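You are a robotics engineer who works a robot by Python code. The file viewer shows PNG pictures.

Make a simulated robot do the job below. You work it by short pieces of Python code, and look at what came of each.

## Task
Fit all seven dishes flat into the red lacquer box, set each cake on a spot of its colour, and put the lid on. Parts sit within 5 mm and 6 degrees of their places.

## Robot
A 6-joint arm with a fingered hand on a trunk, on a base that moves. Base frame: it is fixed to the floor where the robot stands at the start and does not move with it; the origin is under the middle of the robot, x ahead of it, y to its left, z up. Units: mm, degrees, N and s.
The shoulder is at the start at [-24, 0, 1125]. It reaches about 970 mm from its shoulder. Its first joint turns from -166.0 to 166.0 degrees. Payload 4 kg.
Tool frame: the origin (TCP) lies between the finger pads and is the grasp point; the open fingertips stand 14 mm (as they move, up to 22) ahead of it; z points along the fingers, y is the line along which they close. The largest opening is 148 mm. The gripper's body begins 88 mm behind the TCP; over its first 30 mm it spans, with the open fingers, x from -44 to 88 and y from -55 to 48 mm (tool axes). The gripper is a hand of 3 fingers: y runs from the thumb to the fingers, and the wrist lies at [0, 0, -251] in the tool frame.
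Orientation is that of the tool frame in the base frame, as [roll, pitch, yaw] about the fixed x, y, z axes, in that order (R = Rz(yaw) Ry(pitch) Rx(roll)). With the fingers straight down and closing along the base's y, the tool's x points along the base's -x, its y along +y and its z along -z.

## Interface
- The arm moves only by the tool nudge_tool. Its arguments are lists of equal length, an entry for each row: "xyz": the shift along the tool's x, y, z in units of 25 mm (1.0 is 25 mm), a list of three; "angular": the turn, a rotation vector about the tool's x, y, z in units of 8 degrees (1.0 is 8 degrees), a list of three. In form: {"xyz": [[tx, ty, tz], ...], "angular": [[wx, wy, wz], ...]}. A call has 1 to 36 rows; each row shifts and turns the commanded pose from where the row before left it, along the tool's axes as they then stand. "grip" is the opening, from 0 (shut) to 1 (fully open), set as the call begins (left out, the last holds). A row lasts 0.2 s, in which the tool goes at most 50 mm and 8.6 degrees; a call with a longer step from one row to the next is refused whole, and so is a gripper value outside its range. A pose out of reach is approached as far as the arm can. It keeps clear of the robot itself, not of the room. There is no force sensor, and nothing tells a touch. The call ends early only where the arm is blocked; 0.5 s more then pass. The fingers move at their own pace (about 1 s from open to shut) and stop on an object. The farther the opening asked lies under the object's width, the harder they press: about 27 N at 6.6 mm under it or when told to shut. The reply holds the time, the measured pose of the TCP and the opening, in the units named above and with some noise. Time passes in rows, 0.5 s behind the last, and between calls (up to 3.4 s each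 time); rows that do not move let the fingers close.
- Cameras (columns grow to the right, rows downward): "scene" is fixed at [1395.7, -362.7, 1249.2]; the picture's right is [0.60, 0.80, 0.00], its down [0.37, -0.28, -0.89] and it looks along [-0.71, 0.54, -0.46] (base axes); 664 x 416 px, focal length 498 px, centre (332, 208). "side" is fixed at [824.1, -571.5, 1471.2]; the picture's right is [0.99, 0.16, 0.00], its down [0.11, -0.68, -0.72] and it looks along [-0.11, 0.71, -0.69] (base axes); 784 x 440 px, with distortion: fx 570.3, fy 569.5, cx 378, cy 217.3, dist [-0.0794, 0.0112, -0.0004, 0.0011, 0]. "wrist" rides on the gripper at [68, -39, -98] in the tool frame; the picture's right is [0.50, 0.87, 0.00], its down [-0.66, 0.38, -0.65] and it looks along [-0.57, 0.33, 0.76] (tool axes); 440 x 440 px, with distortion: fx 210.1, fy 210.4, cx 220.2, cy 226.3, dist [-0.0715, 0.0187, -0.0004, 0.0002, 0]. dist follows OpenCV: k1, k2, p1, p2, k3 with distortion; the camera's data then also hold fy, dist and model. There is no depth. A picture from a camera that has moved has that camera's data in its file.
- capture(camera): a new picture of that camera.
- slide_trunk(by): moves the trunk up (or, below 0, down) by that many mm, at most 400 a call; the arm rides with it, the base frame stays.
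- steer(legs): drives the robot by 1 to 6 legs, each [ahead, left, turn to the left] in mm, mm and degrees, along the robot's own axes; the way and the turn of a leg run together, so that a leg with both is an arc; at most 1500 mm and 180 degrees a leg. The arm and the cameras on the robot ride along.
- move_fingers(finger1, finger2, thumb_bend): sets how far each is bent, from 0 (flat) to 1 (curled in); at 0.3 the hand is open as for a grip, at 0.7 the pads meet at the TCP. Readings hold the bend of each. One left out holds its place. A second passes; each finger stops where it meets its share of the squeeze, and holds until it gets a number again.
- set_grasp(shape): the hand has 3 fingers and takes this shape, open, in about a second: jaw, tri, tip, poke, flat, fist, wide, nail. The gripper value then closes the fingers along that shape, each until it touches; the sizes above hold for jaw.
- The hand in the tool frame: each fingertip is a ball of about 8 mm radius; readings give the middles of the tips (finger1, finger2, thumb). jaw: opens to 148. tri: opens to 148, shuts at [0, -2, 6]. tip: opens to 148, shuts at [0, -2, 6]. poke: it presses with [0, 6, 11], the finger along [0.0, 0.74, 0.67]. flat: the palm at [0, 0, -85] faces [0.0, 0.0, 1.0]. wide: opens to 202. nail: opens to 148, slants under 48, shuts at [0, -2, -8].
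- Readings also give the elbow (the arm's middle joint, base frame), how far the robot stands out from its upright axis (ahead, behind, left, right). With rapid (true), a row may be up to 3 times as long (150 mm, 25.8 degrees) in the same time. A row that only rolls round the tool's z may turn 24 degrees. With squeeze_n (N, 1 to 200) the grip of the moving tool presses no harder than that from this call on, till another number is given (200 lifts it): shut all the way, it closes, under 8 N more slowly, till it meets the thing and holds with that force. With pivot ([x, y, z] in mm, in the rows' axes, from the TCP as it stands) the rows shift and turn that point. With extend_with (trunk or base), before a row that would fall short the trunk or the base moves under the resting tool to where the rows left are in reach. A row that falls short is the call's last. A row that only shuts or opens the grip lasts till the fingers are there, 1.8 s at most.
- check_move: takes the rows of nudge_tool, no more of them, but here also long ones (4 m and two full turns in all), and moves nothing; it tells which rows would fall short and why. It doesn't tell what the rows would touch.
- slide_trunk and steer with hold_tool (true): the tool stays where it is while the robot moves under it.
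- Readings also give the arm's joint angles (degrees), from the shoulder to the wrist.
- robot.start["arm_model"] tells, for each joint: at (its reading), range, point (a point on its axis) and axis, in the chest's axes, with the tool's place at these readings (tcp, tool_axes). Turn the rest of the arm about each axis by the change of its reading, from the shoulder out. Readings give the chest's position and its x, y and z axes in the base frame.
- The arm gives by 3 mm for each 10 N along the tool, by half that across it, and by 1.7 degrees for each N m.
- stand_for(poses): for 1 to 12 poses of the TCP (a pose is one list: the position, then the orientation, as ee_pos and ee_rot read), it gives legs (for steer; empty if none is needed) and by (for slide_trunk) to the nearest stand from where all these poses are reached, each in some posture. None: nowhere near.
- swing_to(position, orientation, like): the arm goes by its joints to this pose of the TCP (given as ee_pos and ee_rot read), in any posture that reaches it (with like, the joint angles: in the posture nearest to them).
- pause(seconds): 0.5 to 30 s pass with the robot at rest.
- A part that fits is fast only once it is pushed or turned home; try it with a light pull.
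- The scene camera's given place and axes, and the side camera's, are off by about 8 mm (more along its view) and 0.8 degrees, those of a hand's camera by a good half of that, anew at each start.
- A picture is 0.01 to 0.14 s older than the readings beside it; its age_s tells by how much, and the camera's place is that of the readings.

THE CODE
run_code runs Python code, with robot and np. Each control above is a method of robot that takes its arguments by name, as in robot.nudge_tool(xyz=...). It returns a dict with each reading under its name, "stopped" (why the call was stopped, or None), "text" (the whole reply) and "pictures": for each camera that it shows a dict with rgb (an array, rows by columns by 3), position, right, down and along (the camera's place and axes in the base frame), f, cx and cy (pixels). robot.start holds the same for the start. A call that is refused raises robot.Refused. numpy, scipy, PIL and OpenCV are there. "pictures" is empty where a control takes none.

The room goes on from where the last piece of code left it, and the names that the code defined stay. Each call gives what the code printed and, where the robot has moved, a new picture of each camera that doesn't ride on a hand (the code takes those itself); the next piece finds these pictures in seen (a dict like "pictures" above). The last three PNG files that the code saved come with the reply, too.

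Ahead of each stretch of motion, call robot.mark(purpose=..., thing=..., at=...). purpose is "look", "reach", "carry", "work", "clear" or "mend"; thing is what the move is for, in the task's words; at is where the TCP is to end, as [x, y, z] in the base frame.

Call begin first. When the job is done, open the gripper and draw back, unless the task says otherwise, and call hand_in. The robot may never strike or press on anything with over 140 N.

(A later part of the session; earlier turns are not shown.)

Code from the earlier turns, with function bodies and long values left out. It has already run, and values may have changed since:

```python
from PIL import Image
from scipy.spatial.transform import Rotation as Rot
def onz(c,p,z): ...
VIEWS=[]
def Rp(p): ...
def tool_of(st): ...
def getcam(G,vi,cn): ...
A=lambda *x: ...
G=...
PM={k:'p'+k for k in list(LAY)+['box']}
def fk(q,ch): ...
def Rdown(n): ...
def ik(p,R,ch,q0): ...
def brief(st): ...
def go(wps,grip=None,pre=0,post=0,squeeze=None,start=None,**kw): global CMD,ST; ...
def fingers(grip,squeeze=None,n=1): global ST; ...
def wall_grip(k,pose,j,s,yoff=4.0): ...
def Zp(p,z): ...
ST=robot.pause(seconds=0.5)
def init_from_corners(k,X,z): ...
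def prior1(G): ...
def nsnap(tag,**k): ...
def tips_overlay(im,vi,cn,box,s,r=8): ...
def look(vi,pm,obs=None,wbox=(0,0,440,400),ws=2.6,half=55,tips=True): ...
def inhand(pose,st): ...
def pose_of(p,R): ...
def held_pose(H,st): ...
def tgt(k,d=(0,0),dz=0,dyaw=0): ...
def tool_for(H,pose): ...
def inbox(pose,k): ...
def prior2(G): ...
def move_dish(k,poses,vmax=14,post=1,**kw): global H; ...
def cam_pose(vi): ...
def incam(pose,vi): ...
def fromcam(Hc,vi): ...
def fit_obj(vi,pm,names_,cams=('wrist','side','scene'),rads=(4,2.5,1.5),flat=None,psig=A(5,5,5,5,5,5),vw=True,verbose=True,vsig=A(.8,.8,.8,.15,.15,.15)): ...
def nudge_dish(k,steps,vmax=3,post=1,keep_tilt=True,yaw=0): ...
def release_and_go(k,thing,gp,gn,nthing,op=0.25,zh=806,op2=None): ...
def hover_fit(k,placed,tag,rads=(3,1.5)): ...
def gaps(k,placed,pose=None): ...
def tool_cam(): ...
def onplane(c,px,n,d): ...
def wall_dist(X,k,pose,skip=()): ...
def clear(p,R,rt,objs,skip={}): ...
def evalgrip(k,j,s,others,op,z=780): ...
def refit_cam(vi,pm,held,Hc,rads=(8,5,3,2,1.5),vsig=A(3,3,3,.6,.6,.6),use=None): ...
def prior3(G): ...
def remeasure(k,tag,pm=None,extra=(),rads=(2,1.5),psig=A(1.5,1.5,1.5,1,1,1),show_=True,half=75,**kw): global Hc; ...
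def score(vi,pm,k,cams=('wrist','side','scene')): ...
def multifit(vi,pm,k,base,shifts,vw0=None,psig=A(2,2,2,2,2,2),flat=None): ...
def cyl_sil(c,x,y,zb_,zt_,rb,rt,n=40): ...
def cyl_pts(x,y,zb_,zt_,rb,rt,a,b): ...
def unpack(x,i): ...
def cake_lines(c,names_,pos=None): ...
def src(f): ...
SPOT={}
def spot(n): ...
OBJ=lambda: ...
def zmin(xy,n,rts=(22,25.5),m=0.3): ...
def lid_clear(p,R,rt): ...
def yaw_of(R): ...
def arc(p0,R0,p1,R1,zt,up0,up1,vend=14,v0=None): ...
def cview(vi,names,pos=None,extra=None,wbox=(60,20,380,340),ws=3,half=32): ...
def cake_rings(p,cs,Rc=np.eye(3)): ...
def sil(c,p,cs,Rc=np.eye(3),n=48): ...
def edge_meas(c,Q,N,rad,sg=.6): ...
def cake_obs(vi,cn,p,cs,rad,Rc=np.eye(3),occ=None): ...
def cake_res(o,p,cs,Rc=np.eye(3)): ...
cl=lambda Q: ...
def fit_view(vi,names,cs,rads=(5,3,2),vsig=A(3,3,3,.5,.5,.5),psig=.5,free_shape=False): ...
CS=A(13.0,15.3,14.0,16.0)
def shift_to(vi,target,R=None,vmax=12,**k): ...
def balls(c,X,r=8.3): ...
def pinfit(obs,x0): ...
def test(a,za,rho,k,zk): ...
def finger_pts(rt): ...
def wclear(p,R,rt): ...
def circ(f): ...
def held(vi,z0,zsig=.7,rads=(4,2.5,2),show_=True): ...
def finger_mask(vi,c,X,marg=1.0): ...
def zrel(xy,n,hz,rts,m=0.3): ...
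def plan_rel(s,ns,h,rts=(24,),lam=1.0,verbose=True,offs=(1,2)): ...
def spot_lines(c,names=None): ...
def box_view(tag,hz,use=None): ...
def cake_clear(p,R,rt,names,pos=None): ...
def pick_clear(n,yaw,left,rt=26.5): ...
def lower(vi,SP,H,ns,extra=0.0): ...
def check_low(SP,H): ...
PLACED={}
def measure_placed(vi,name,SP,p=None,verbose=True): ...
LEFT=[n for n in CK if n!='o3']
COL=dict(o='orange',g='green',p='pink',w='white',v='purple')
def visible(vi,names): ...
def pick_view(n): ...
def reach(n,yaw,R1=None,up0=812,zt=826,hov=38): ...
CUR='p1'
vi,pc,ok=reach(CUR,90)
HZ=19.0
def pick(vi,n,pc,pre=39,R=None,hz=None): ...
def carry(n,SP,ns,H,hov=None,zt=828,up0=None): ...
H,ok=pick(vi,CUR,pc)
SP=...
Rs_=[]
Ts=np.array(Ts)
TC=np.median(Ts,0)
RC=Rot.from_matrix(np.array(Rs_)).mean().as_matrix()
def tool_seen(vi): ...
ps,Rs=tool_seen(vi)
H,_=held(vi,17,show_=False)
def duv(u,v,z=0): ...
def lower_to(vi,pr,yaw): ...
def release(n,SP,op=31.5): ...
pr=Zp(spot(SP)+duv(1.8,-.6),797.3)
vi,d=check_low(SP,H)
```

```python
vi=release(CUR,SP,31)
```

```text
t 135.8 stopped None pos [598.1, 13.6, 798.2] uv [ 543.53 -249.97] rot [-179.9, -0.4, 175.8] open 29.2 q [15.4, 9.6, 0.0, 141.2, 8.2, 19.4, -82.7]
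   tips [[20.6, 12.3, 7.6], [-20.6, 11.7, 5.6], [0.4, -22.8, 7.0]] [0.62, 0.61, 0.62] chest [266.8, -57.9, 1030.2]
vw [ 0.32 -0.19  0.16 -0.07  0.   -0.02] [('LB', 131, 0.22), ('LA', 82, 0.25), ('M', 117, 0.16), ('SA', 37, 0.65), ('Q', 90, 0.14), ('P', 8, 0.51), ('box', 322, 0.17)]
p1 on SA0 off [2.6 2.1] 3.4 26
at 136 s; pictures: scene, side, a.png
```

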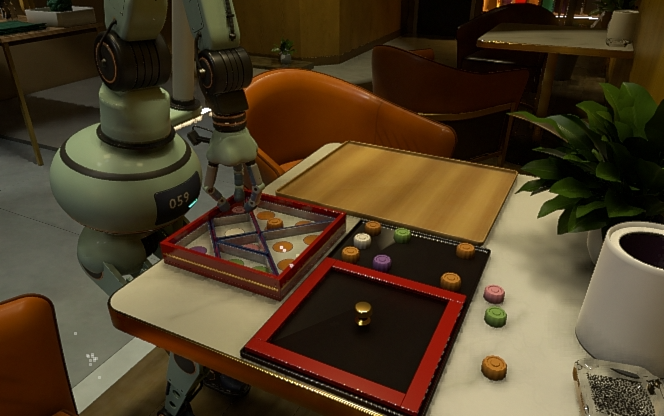

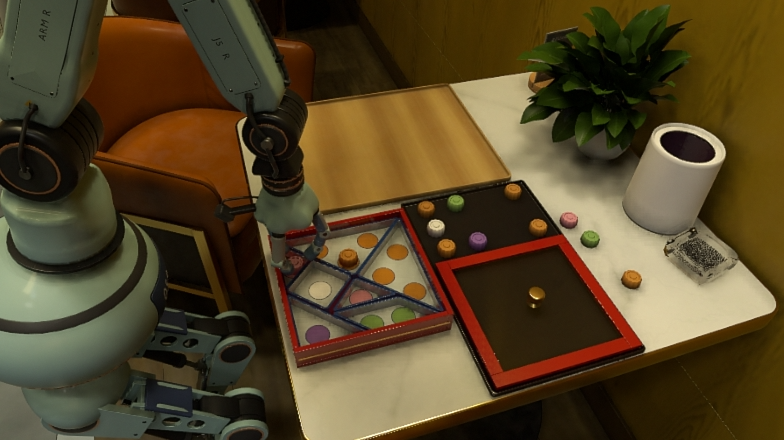

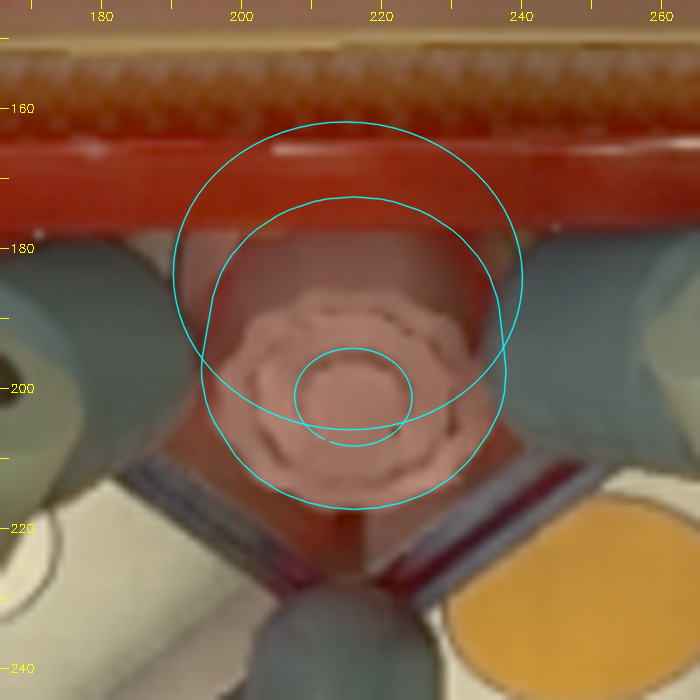

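```python
def pick(vi,n,pc,pre=39,hz=None):
    hz=HZ if hz is None else hz
    p0,R0=tool_of(VIEWS[vi]['state']); ps,Rs=tool_seen(vi)
    p1,_=shift_to(vi,pc+[0,0,hz+1.2]-Rs@A(0,.4,0)); p1[2]=.5*p1[2]+.5*(pc[2]+hz+.7); mid=Zp(p1,p0[2]-5)
    go([(mid,R0,7),(p1,R0,9)],grip=pre/148,start=(p0,R0))
    fingers(0.0,squeeze=5)
    v=nsnap(n+' gripped'); names=[m for m in visible(v,LEFT) if m!=n]
    if names: fit_view(v,names,CS,vsig=A(1,1,1,.2,.2,.2),psig=.8)
    ps,Rs=tool_seen(v); hz=.5*(Rs.T@(pc-ps))[2]+.5*(ST['ee_pos'][2]-pc[2])-.3; h,im=held(v,hz); Image.fromarray(im).save('c.png')
    op=VIEWS[v]['state']['opening']; print('hz',round(hz,1),'opening',op)
    return h,(21<op<27 and np.linalg.norm(h[:2])<3.5)
CUR='g1'; vi,pc,ok=reach(CUR,60,up0=816,zt=828)
if ok: H,ok=pick(vi,CUR,pc)
if ok:
    SP='P1'; vi,H,yaw=carry(CUR,SP,[25,30,35],H)
```

```text
t 138.6 stopped None pos [846.9, 218.1, 793.9] uv [ 856.8  -175.23] rot [-180.0, 0.3, 176.2] open 30.1 q [0.5, 40.3, 0.0, 77.3, -0.1, 51.3, -60.7]
   tips [[20.2, 12.1, 5.8], [-19.8, 11.8, 6.2], [0.4, -22.8, 7.0]] [0.62, 0.62, 0.62] chest [266.8, -57.9, 1030.2]
   rows 12 err [ 0.19  2.44 -1.14] [-0.02 -0.3   0.2 ]
g1 used ['o1', 'g1', 'w1', 'o4', 'v1'] vw [-0.76  0.63 -0.8   0.03  0.02 -0.01] moved [-0.2 -0.2] pts 39 res 0.25 in tool [ 0.3 -1.1 38. ]
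t 139.7 stopped None pos [846.7, 214.7, 777.8] uv [ 855.13 -178.2 ] rot [-180.0, 0.3, 176.2] open 38.7 q [0.6, 41.5, 0.0, 78.0, -0.1, 49.4, -60.9]
   tips [[23.9, 13.8, 6.5], [-24.7, 14.5, 6.2], [0.3, -28.8, 6.1]] [0.59, 0.59, 0.6] chest [266.8, -57.9, 1030.2]
   rows 4 err [ 0.11 -1.9   1.39] [0. 0. 0.]
t 140.8 stopped None pos [846.8, 214.8, 778.0] uv [ 855.26 -178.15] rot [-180.0, 0.3, 176.2] open 24.6 q [0.6, 41.5, 0.0, 78.0, -0.1, 49.4, -60.9]
   tips [[17.9, 10.9, 5.7], [-17.2, 9.7, 5.6], [-0.3, -18.6, 6.0]] [0.63, 0.63, 0.64] chest [266.9, -57.9, 1030.2]
tips centre [0.7 1.2] 19.8 picture [ 1.4  1.2 21. ] 26
hz 21.2 opening 24.6
P1 yaw 30 offset uv [0. 0.] TCP z 795.7 fall 11.7
t 143.5 stopped None pos [735.8, -75.2, 808.6] uv [ 628.37 -390.14] rot [179.9, -0.1, 145.7] open 25.3 q [30.9, 21.1, 0.0, 116.4, 10.5, 33.6, -69.0]
   tips [[19.8, 10.6, 5.9], [-18.3, 11.3, 6.0], [-0.3, -18.6, 6.0]] [0.63, 0.63, 0.64] chest [266.8, -57.8, 1030.2]
   rows 11 err [-4.5  -0.04 -1.14] [ 0.14  0.03 -0.3 ]
vw [-1.33  0.34 -0.06 -0.   -0.04  0.23] [('LB', 97, 0.3), ('LA', 197, 0.13), ('M', 230, 0.18), ('SB', 171, 0.35), ('Q', 137, 0.19), ('P', 181, 0.22), ('box', 200, 0.24)]
seen-read [ 0.5 -0.7  0.2] opening 25.3
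tips centre [0.6 2.3] 20.9 picture [ 1.6  1.1 20.6] 31
cake - spot [-4.1 -0.6 24.9]
at 143 s; pictures: scene, side, b.png, c.png, a.png
```

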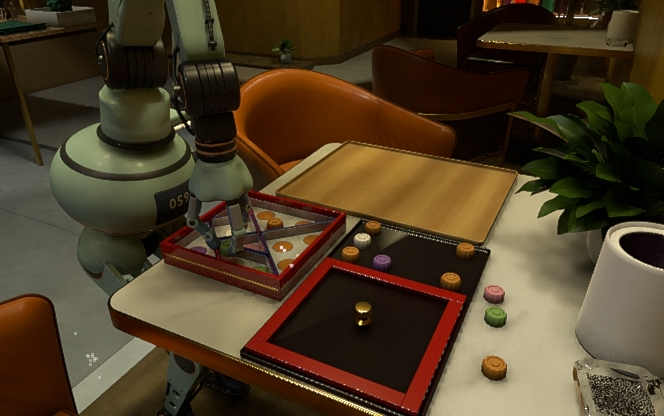

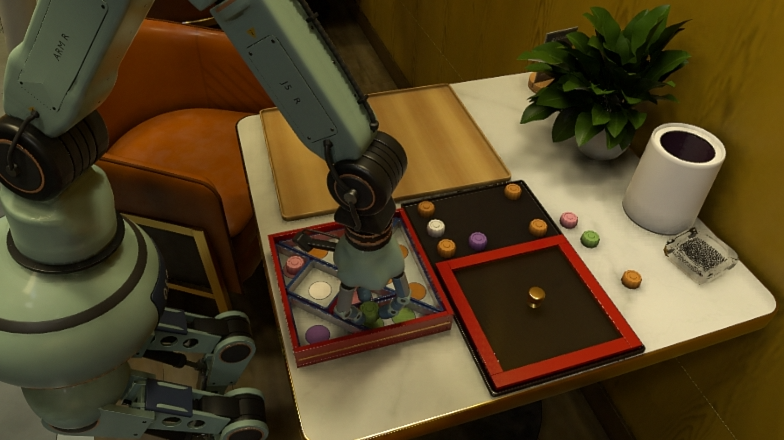

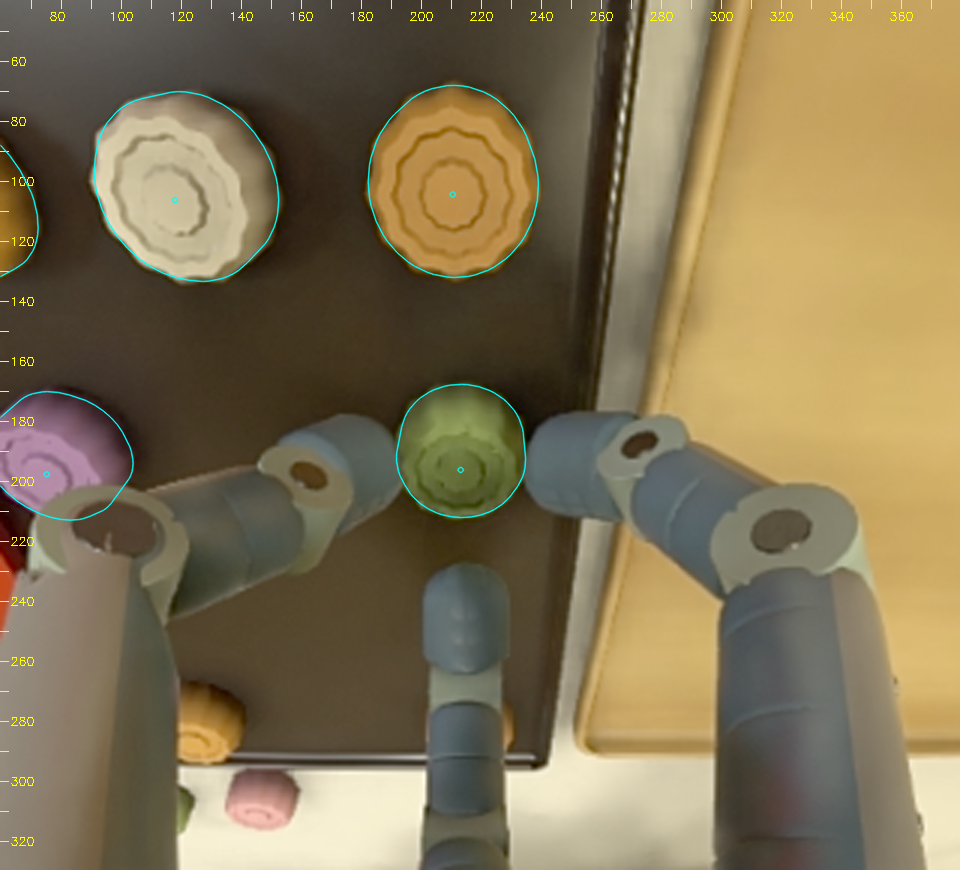

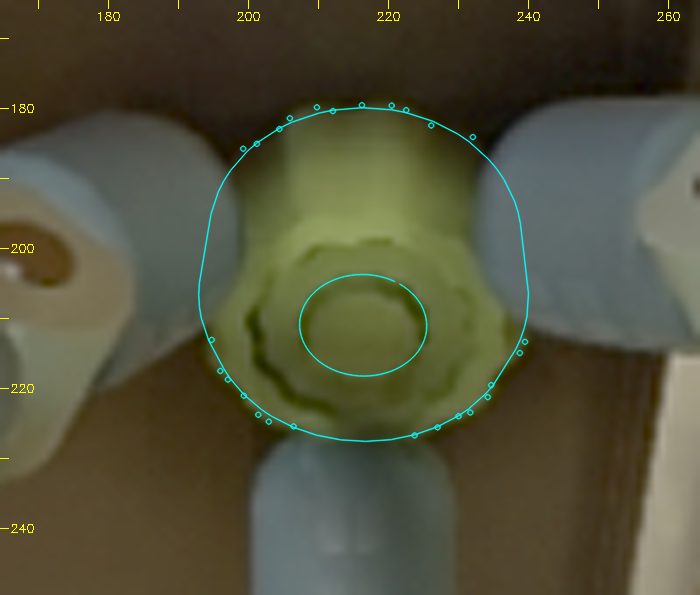

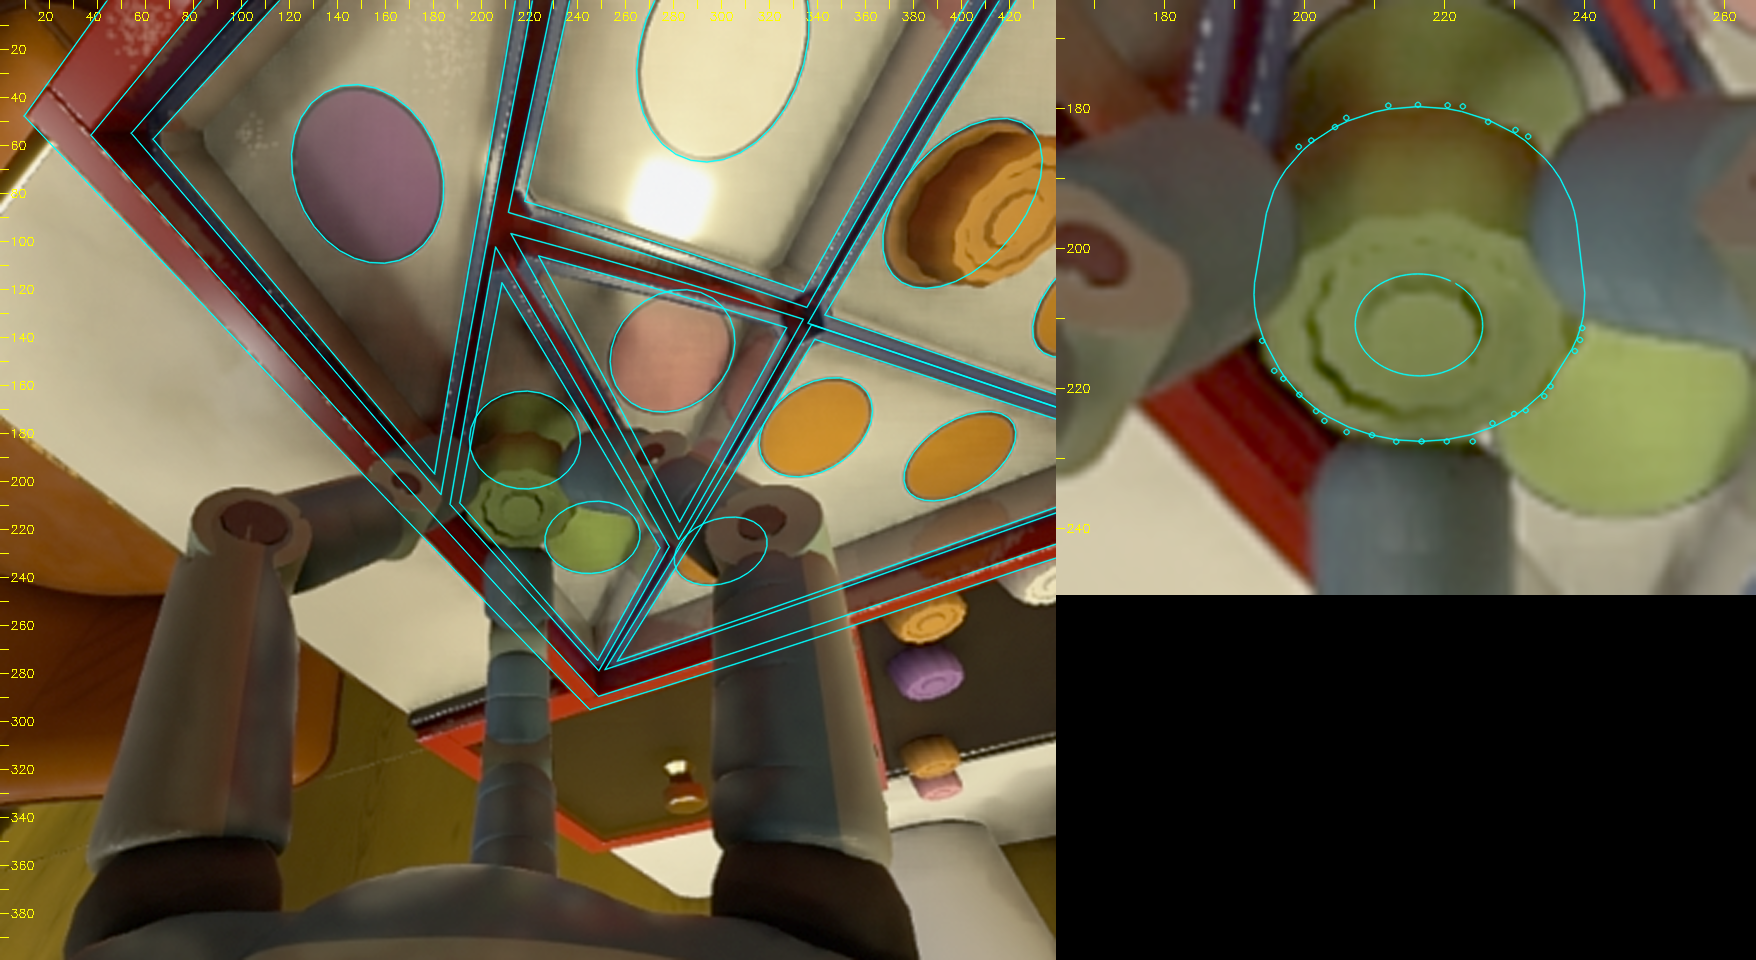

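```python
def cake_wall(p,k):
    X=p+np.array([[0,0,8.]]); X[:,2]=770; return float(wall_dist(X,k,G[PM[k]])[0]-15.3)
def place(vi,n,SP,H,yaw,off=(0,0),op=31.5,tol=2.6,m=.3):
    R=Rdown(yaw); xy=(spot(SP)+duv(*off)-R@H)[:2]; z=zrel(xy,yaw,H[2],(8+op/2,),m); print('release z',round(z,1),'fall',round(z-H[2]-763.1,1))
    lower_to(vi,np.r_[xy,z],yaw)
    vi,d=check_low(SP,H); cw=cake_wall(spot(SP)+d,SPOT[SP][0]); print('uv',np.round(Rot.from_euler('z',-26,degrees=True).apply(d),1),'cake-wall',round(cw,1))
    ps,Rs=tool_seen(vi)
    if np.linalg.norm(d[:2])<tol and cw>.8 and wclear(ps,Rs,8+op/2)>-1.2: return release(n,SP,op),True
    return vi,False
vi,ok=place(vi,CUR,SP,H,yaw,off=(.5,.5))
```

```text
release z 795.6 fall 11.7
t 144.5 stopped None pos [742.5, -74.0, 795.6] uv [ 634.92 -392.  ] rot [-179.6, -0.2, 146.2] open 25.3 q [30.2, 23.3, 0.0, 115.2, 9.7, 32.8, -68.3]
   tips [[19.8, 10.6, 5.9], [-18.3, 11.3, 6.0], [-0.3, -18.6, 6.0]] [0.63, 0.63, 0.64] chest [266.8, -57.9, 1030.2]
   rows 3 err [ 2.33 -0.22  0.17] [-0.05  0.31  0.16]
vw [ 0.07 -0.28  1.05  0.16  0.02  0.13] [('LB', 69, 0.37), ('LA', 180, 0.18), ('M', 235, 0.29), ('SB', 196, 0.56), ('Q', 137, 0.18), ('P', 162, 0.24), ('box', 190, 0.27)]
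cake - spot [ 1.5  0.6 11.9] clear held 0.7 open 0.6
uv [ 1.6 -0.1 11.9] cake-wall 3.4
t 145.3 stopped None pos [742.4, -73.9, 795.5] uv [ 634.87 -391.87] rot [-179.6, -0.1, 146.2] open 30.8 q [30.2, 23.3, 0.0, 115.2, 9.7, 32.8, -68.3]
   tips [[21.0, 12.9, 6.3], [-19.9, 12.2, 6.1], [0.0, -22.9, 6.2]] [0.61, 0.61, 0.62] chest [266.8, -57.9, 1030.2]
vw [ 0.05 -0.31  1.01  0.15  0.01  0.12] [('LB', 70, 0.29), ('LA', 177, 0.19), ('M', 235, 0.29), ('SB', 192, 0.54), ('Q', 132, 0.18), ('P', 189, 0.21), ('box', 195, 0.26)]
g1 on P1 off [1.7 0.8] 1.8 42
at 145 s; pictures: scene, side, a.png
```

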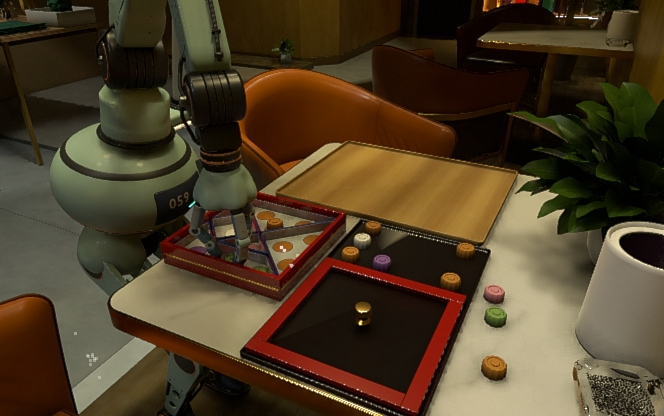

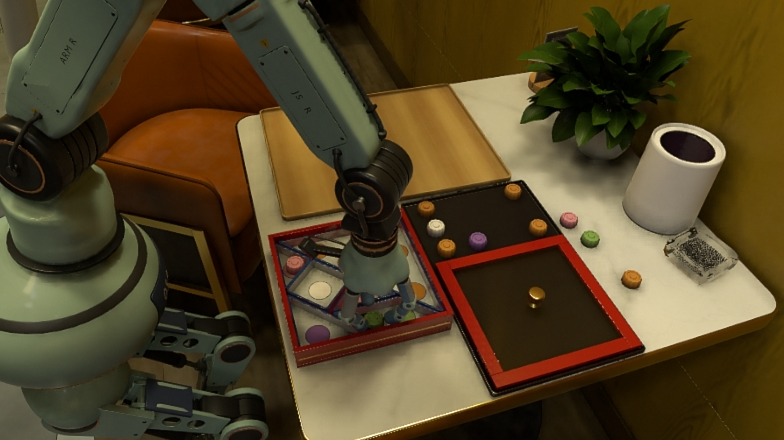

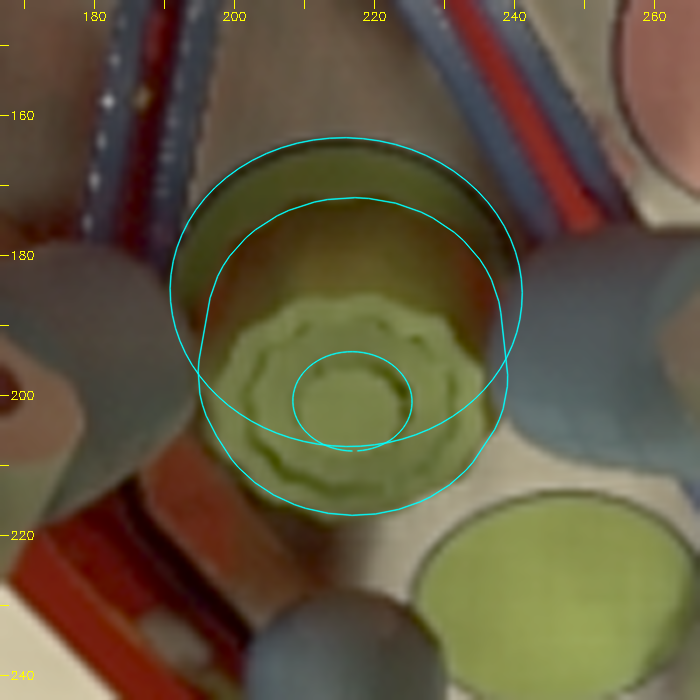

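```python
HZ=19.5
CUR='o1'; print([round(pick_clear(CUR,y,LEFT),1) for y in range(40,62,2)])
vi,pc,ok=reach(CUR,50,up0=816,zt=828)
if ok: H,ok=pick(vi,CUR,pc)
if ok:
    SP='LB0'; vi,H,yaw=carry(CUR,SP,[88,90,92],H,up0=812)
```

```text
[np.float64(5.4), np.float64(6.4), np.float64(7.4), np.float64(8.4), np.float64(9.5), np.float64(9.1), np.float64(8.1), np.float64(7.0), np.float64(6.0), np.float64(5.0), np.float64(4.0)]
t 147.8 stopped None pos [793.8, 191.5, 797.0] uv [ 797.41 -175.86] rot [-179.8, -0.1, 165.9] open 31.4 q [0.6, 33.0, 0.0, 92.2, 0.1, 44.3, -50.7]
   tips [[21.0, 12.9, 6.3], [-20.8, 12.3, 5.8], [0.3, -23.5, 5.6]] [0.61, 0.61, 0.62] chest [266.8, -57.9, 1030.2]
   rows 10 err [-0.33  0.91  1.96] [-0.17  0.15 -0.1 ]
o1 used ['o1'] vw [ 0.28  0.03  0.46 -0.01  0.02  0.01] moved [-0.1 -0.1] pts 40 res 0.37 in tool [ 0.5 -1.2 38.9]
t 148.9 stopped None pos [793.5, 189.6, 776.0] uv [ 796.31 -177.44] rot [-179.8, -0.1, 165.9] open 38.5 q [0.7, 34.7, 0.0, 92.8, 0.1, 41.9, -50.9]
   tips [[24.0, 14.1, 6.0], [-22.7, 14.2, 5.8], [-0.5, -28.1, 6.0]] [0.59, 0.6, 0.6] chest [266.8, -57.9, 1030.2]
   rows 4 err [ 0.66 -0.43 -2.01] [0. 0. 0.]
t 150.0 stopped None pos [793.6, 189.6, 776.1] uv [ 796.4  -177.48] rot [-179.9, -0.1, 165.9] open 25.5 q [0.7, 34.7, 0.0, 92.8, 0.2, 41.9, -50.9]
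   tips [[19.4, 10.9, 6.3], [-17.1, 10.9, 5.6], [0.2, -20.2, 5.9]] [0.63, 0.63, 0.64] chest [266.9, -57.9, 1030.2]
tips centre [1.1 0.7] 20.9 picture [ 1.2  1.  19. ] 25
hz 19.1 opening 25.5
LB0 yaw 90 offset uv [0. 0.] TCP z 794.5 fall 12.4
t 152.0 stopped None pos [703.9, 96.0, 807.9] uv [ 674.74 -222.29] rot [-179.8, 0.0, -153.6] open 25.7 q [7.0, 18.8, 0.0, 118.3, 2.1, 32.3, -99.1]
   tips [[19.0, 11.1, 5.1], [-17.8, 10.8, 6.3], [0.1, -19.7, 6.5]] [0.63, 0.63, 0.63] chest [266.9, -57.8, 1030.2]
   rows 8 err [-1.16 -0.74 -0.59] [-0.18 -0.09  0.4 ]
vw [-0.9   0.65  0.47 -0.16  0.13  0.06] [('LB', 380, 0.31), ('LA', 260, 0.13), ('SB', 58, 0.55), ('Q', 34, 0.18), ('box', 195, 0.18)]
seen-read [0.6 0.5 0.8] opening 25.7
tips centre [0.7 1.1] 20.9 picture [ 1.6  1.  18.9] 30
cake - spot [-0.7 -0.3 26.6]
at 152 s; pictures: scene, side, b.png, c.png, a.png
```

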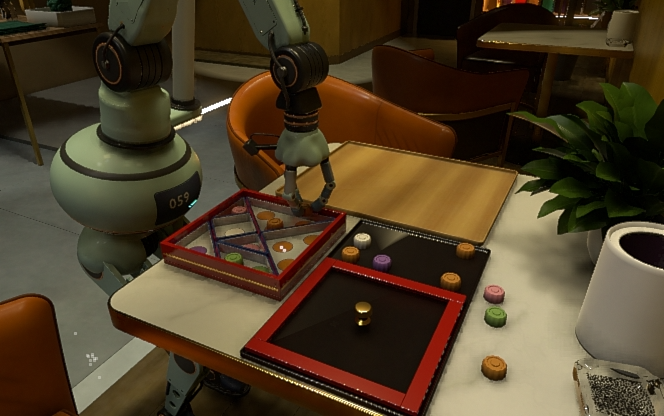

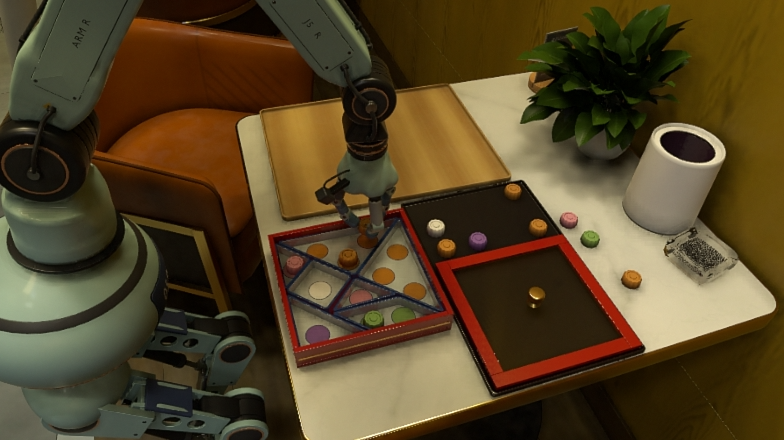

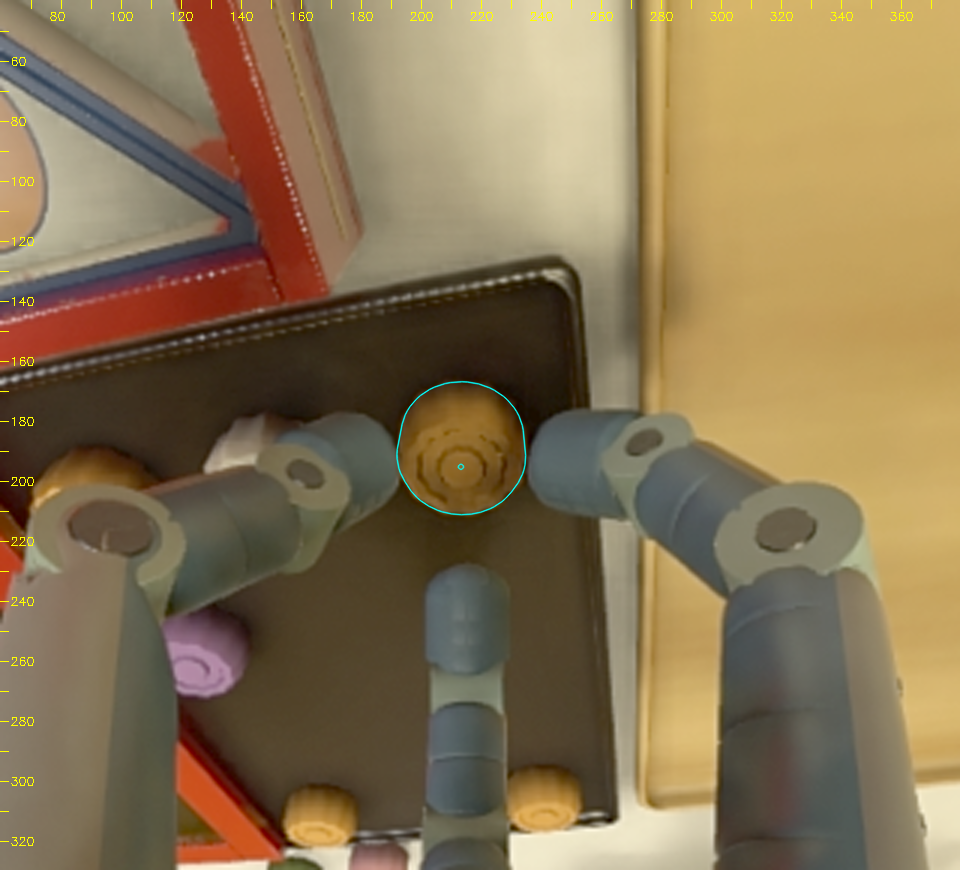

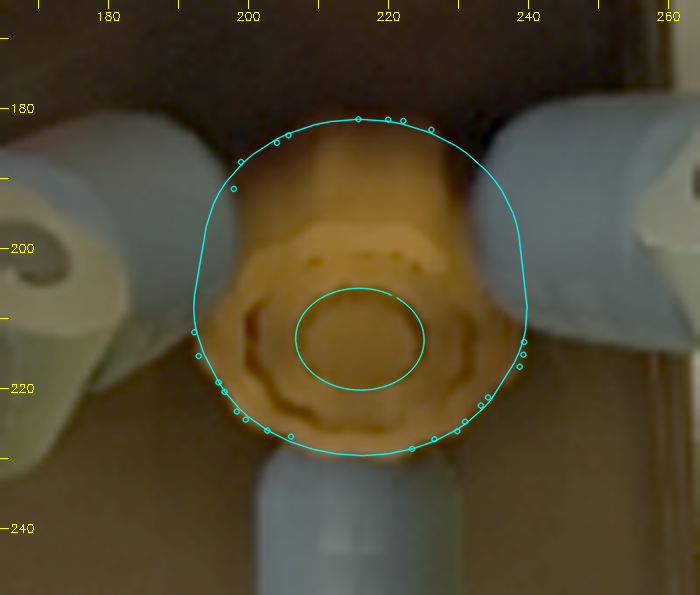

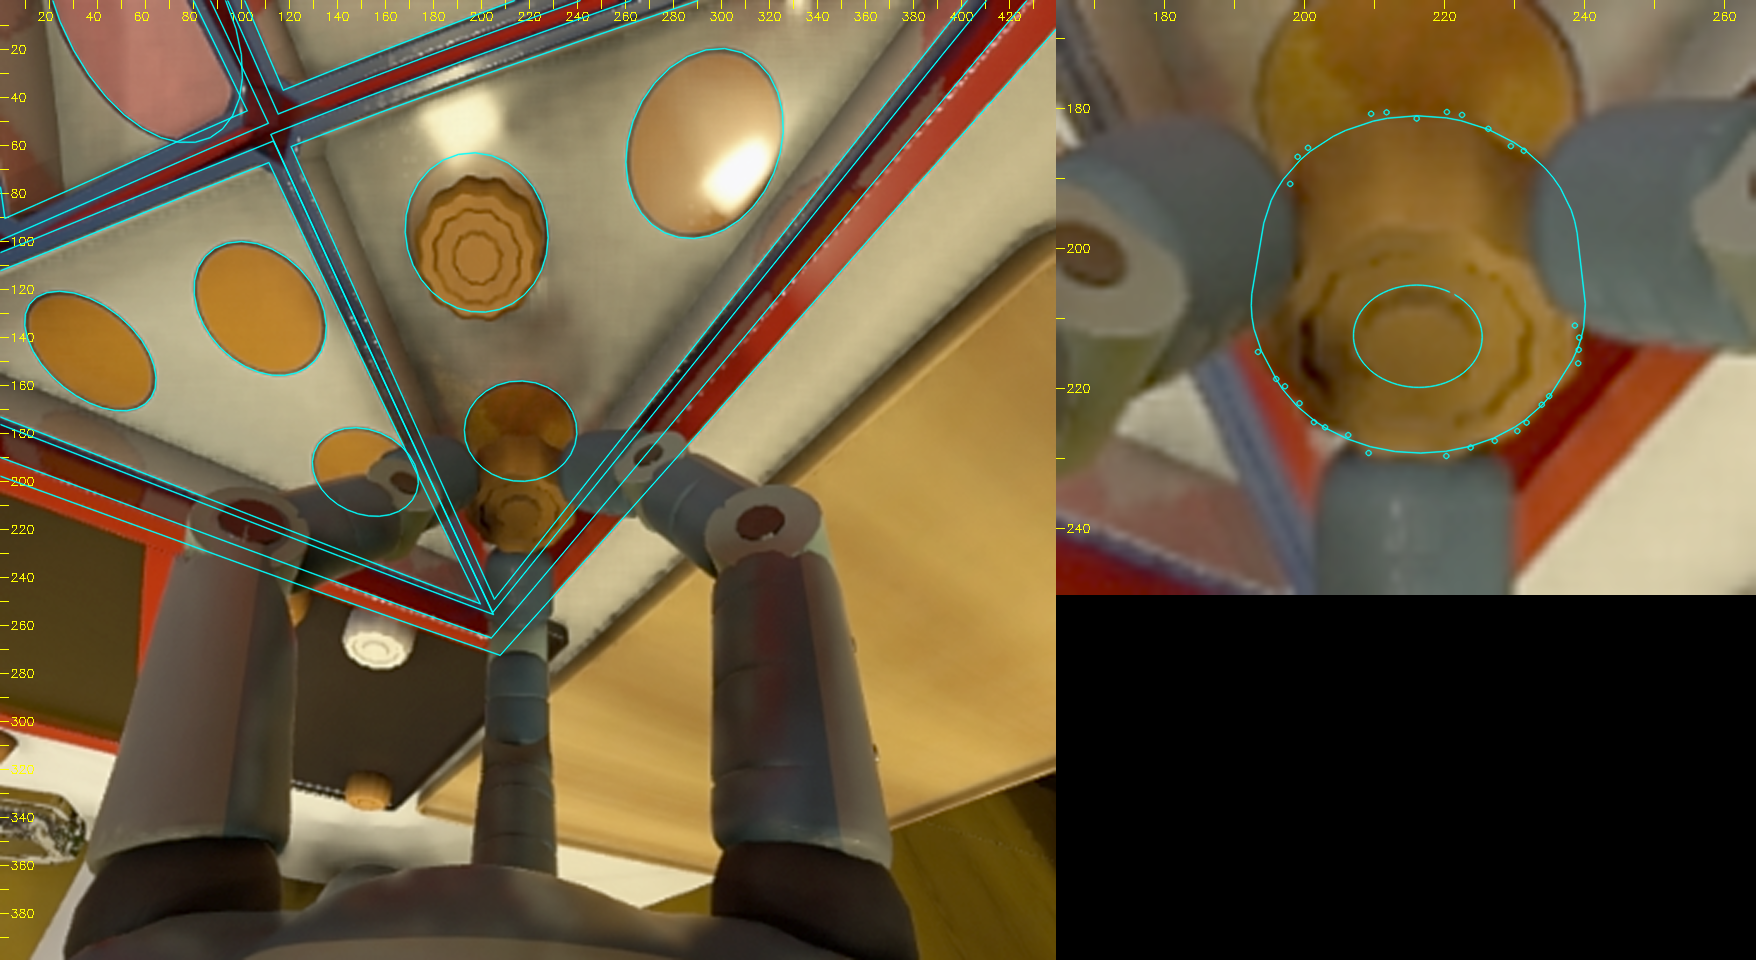

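```python
print(PLACED['o3'][1]-spot('LB1'))
im=measure_placed(vi,'o3','LB1'); Image.fromarray(im).save('a.png')
c=getcam(G,vi,'wrist'); print(onz(c,A(198,107.2),763.1+16)-spot('LB1'))
```

```text
[-0.67  1.41  0.  ]
o3 on LB1 off [-0.5  2. ] 2.1 41
[-0.11  1.85 15.99]
at 152 s; pictures: a.png
```

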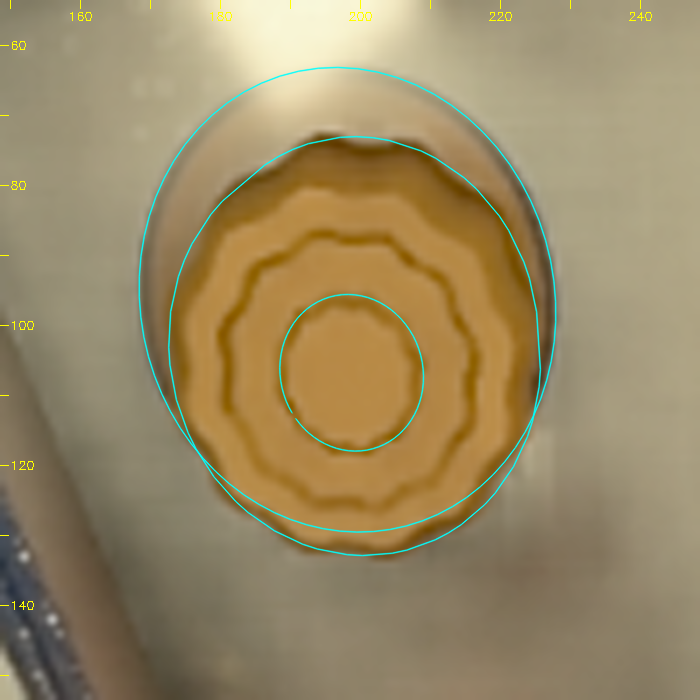

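```python
vi,ok=place(vi,CUR,SP,H,yaw,off=(-.4,-.6),op=32)
```

```text
release z 794.7 fall 12.7
t 152.9 stopped None pos [704.8, 96.1, 795.1] uv [ 675.6  -222.59] rot [-179.8, -0.1, -154.3] open 25.7 q [7.0, 20.7, 0.0, 118.2, 2.2, 30.5, -98.6]
   tips [[19.0, 11.1, 5.1], [-17.8, 10.8, 6.3], [0.1, -19.7, 6.5]] [0.63, 0.63, 0.63] chest [266.9, -57.9, 1030.2]
   rows 3 err [0.27 0.51 1.13] [-0.02  0.03 -0.35]
vw [ 0.27 -0.02  0.07 -0.13  0.04 -0.02] [('LB', 375, 0.31), ('LA', 251, 0.16), ('SB', 80, 0.52), ('Q', 59, 0.29), ('box', 195, 0.18)]
cake - spot [ 0.5 -0.3 12.7] clear held 1.7 open 0.5
uv [ 0.3 -0.4 12.7] cake-wall 6.4
t 153.9 stopped None pos [704.7, 96.1, 795.3] uv [ 675.51 -222.55] rot [-179.8, -0.1, -154.3] open 31.0 q [7.0, 20.6, 0.0, 118.2, 2.2, 30.5, -98.6]
   tips [[21.0, 12.4, 6.3], [-19.9, 11.6, 6.3], [-0.4, -22.4, 6.3]] [0.61, 0.62, 0.62] chest [266.8, -57.9, 1030.2]
vw [ 0.22  0.01  0.1  -0.14  0.05 -0.03] [('LB', 373, 0.3), ('LA', 245, 0.16), ('SB', 82, 0.52), ('Q', 59, 0.28), ('box', 195, 0.18)]
o1 on LB0 off [0.2 1. ] 1.0 35
at 154 s; pictures: scene, side, a.png
```

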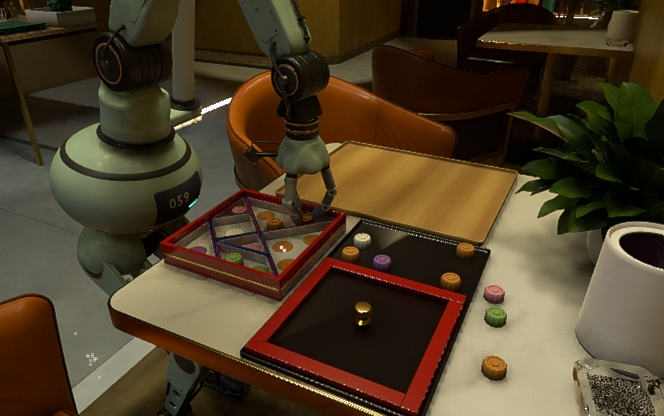

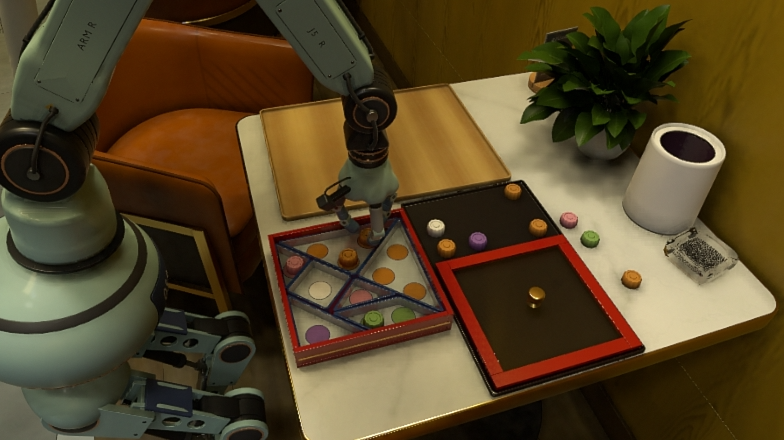

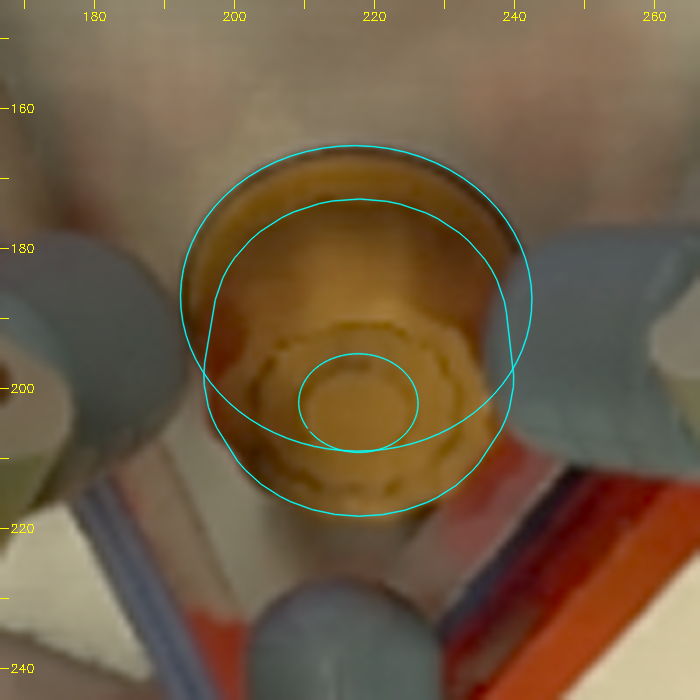

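```python
CUR='w1'; print([round(float(pick_clear(CUR,y,LEFT,27.5)),1) for y in range(40,62,2)])
vi,pc,ok=reach(CUR,50,up0=816,zt=828)
if ok: H,ok=pick(vi,CUR,pc)
if ok:
    SP='Q0'; vi,H,yaw=carry(CUR,SP,[30,45,60],H,up0=812)
```

```text
[4.7, 5.7, 6.8, 7.8, 8.9, 8.3, 7.2, 6.1, 5.1, 4.0, 3.0]
t 156.1 stopped None pos [815.9, 143.7, 795.6] uv [ 796.32 -228.51] rot [179.8, -0.1, 165.9] open 31.4 q [6.3, 33.1, 0.0, 92.1, 2.0, 43.9, -57.5]
   tips [[21.0, 12.4, 6.3], [-19.9, 11.6, 6.3], [0.5, -23.8, 6.4]] [0.61, 0.62, 0.62] chest [266.8, -57.9, 1030.2]
   rows 8 err [-0.5  -1.13  0.56] [ 0.22  0.05 -0.1 ]
w1 used ['w1', 'v1'] vw [-0.28  0.89  1.01 -0.1  -0.02 -0.03] moved [-0.3  0.1] pts 44 res 0.25 in tool [ 1.2  0.9 38. ]
t 157.1 stopped None pos [815.0, 146.3, 776.9] uv [ 796.65 -225.78] rot [179.8, -0.1, 166.0] open 39.0 q [6.0, 34.9, 0.0, 92.2, 2.0, 42.0, -57.3]
   tips [[23.5, 14.2, 7.2], [-23.9, 14.1, 6.4], [-0.5, -27.9, 5.7]] [0.59, 0.59, 0.6] chest [266.8, -57.9, 1030.2]
   rows 4 err [ 0.07  1.62 -0.89] [-0.  -0.   0.1]
t 158.2 stopped None pos [815.0, 146.3, 777.0] uv [ 796.65 -225.78] rot [179.8, -0.1, 166.0] open 26.2 q [6.0, 34.9, 0.0, 92.2, 2.0, 42.0, -57.3]
   tips [[18.2, 10.1, 6.4], [-17.8, 11.4, 5.5], [0.7, -20.5, 6.3]] [0.63, 0.63, 0.63] chest [266.9, -57.9, 1030.2]
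tips centre [-0.2  0.3] 20.8 picture [ 0.7 -0.3 19.5] 29
hz 19.7 opening 26.2
Q0 yaw 60 offset uv [0. 0.] TCP z 789.1 fall 6.5
t 160.7 stopped None pos [650.3, -22.6, 802.3] uv [ 574.58 -305.39] rot [-179.8, 0.2, 176.1] open 26.1 q [22.9, 13.3, 0.0, 133.1, 10.2, 23.8, -92.0]
   tips [[18.2, 10.1, 6.4], [-17.7, 9.6, 6.4], [0.7, -20.5, 6.3]] [0.64, 0.63, 0.63] chest [266.8, -57.9, 1030.2]
   rows 10 err [ 1.82 -0.61 -0.79] [-0.21 -0.19  0.1 ]
vw [ 0.1  -0.45  0.49  0.04  0.    0.07] [('LB', 135, 0.16), ('LA', 129, 0.27), ('M', 211, 0.22), ('SA', 187, 0.23), ('SB', 75, 0.33), ('Q', 138, 0.32), ('P', 3, 0.16), ('box', 497, 0.27)]
seen-read [ 0.7  0.4 -1. ] opening 26.1
tips centre [ 0.4 -0. ] 20.5 picture [ 0.8 -0.3 19.4] 25
cake - spot [ 2.5 -0.2 18.7]
at 161 s; pictures: scene, side, b.png, c.png, a.png
```

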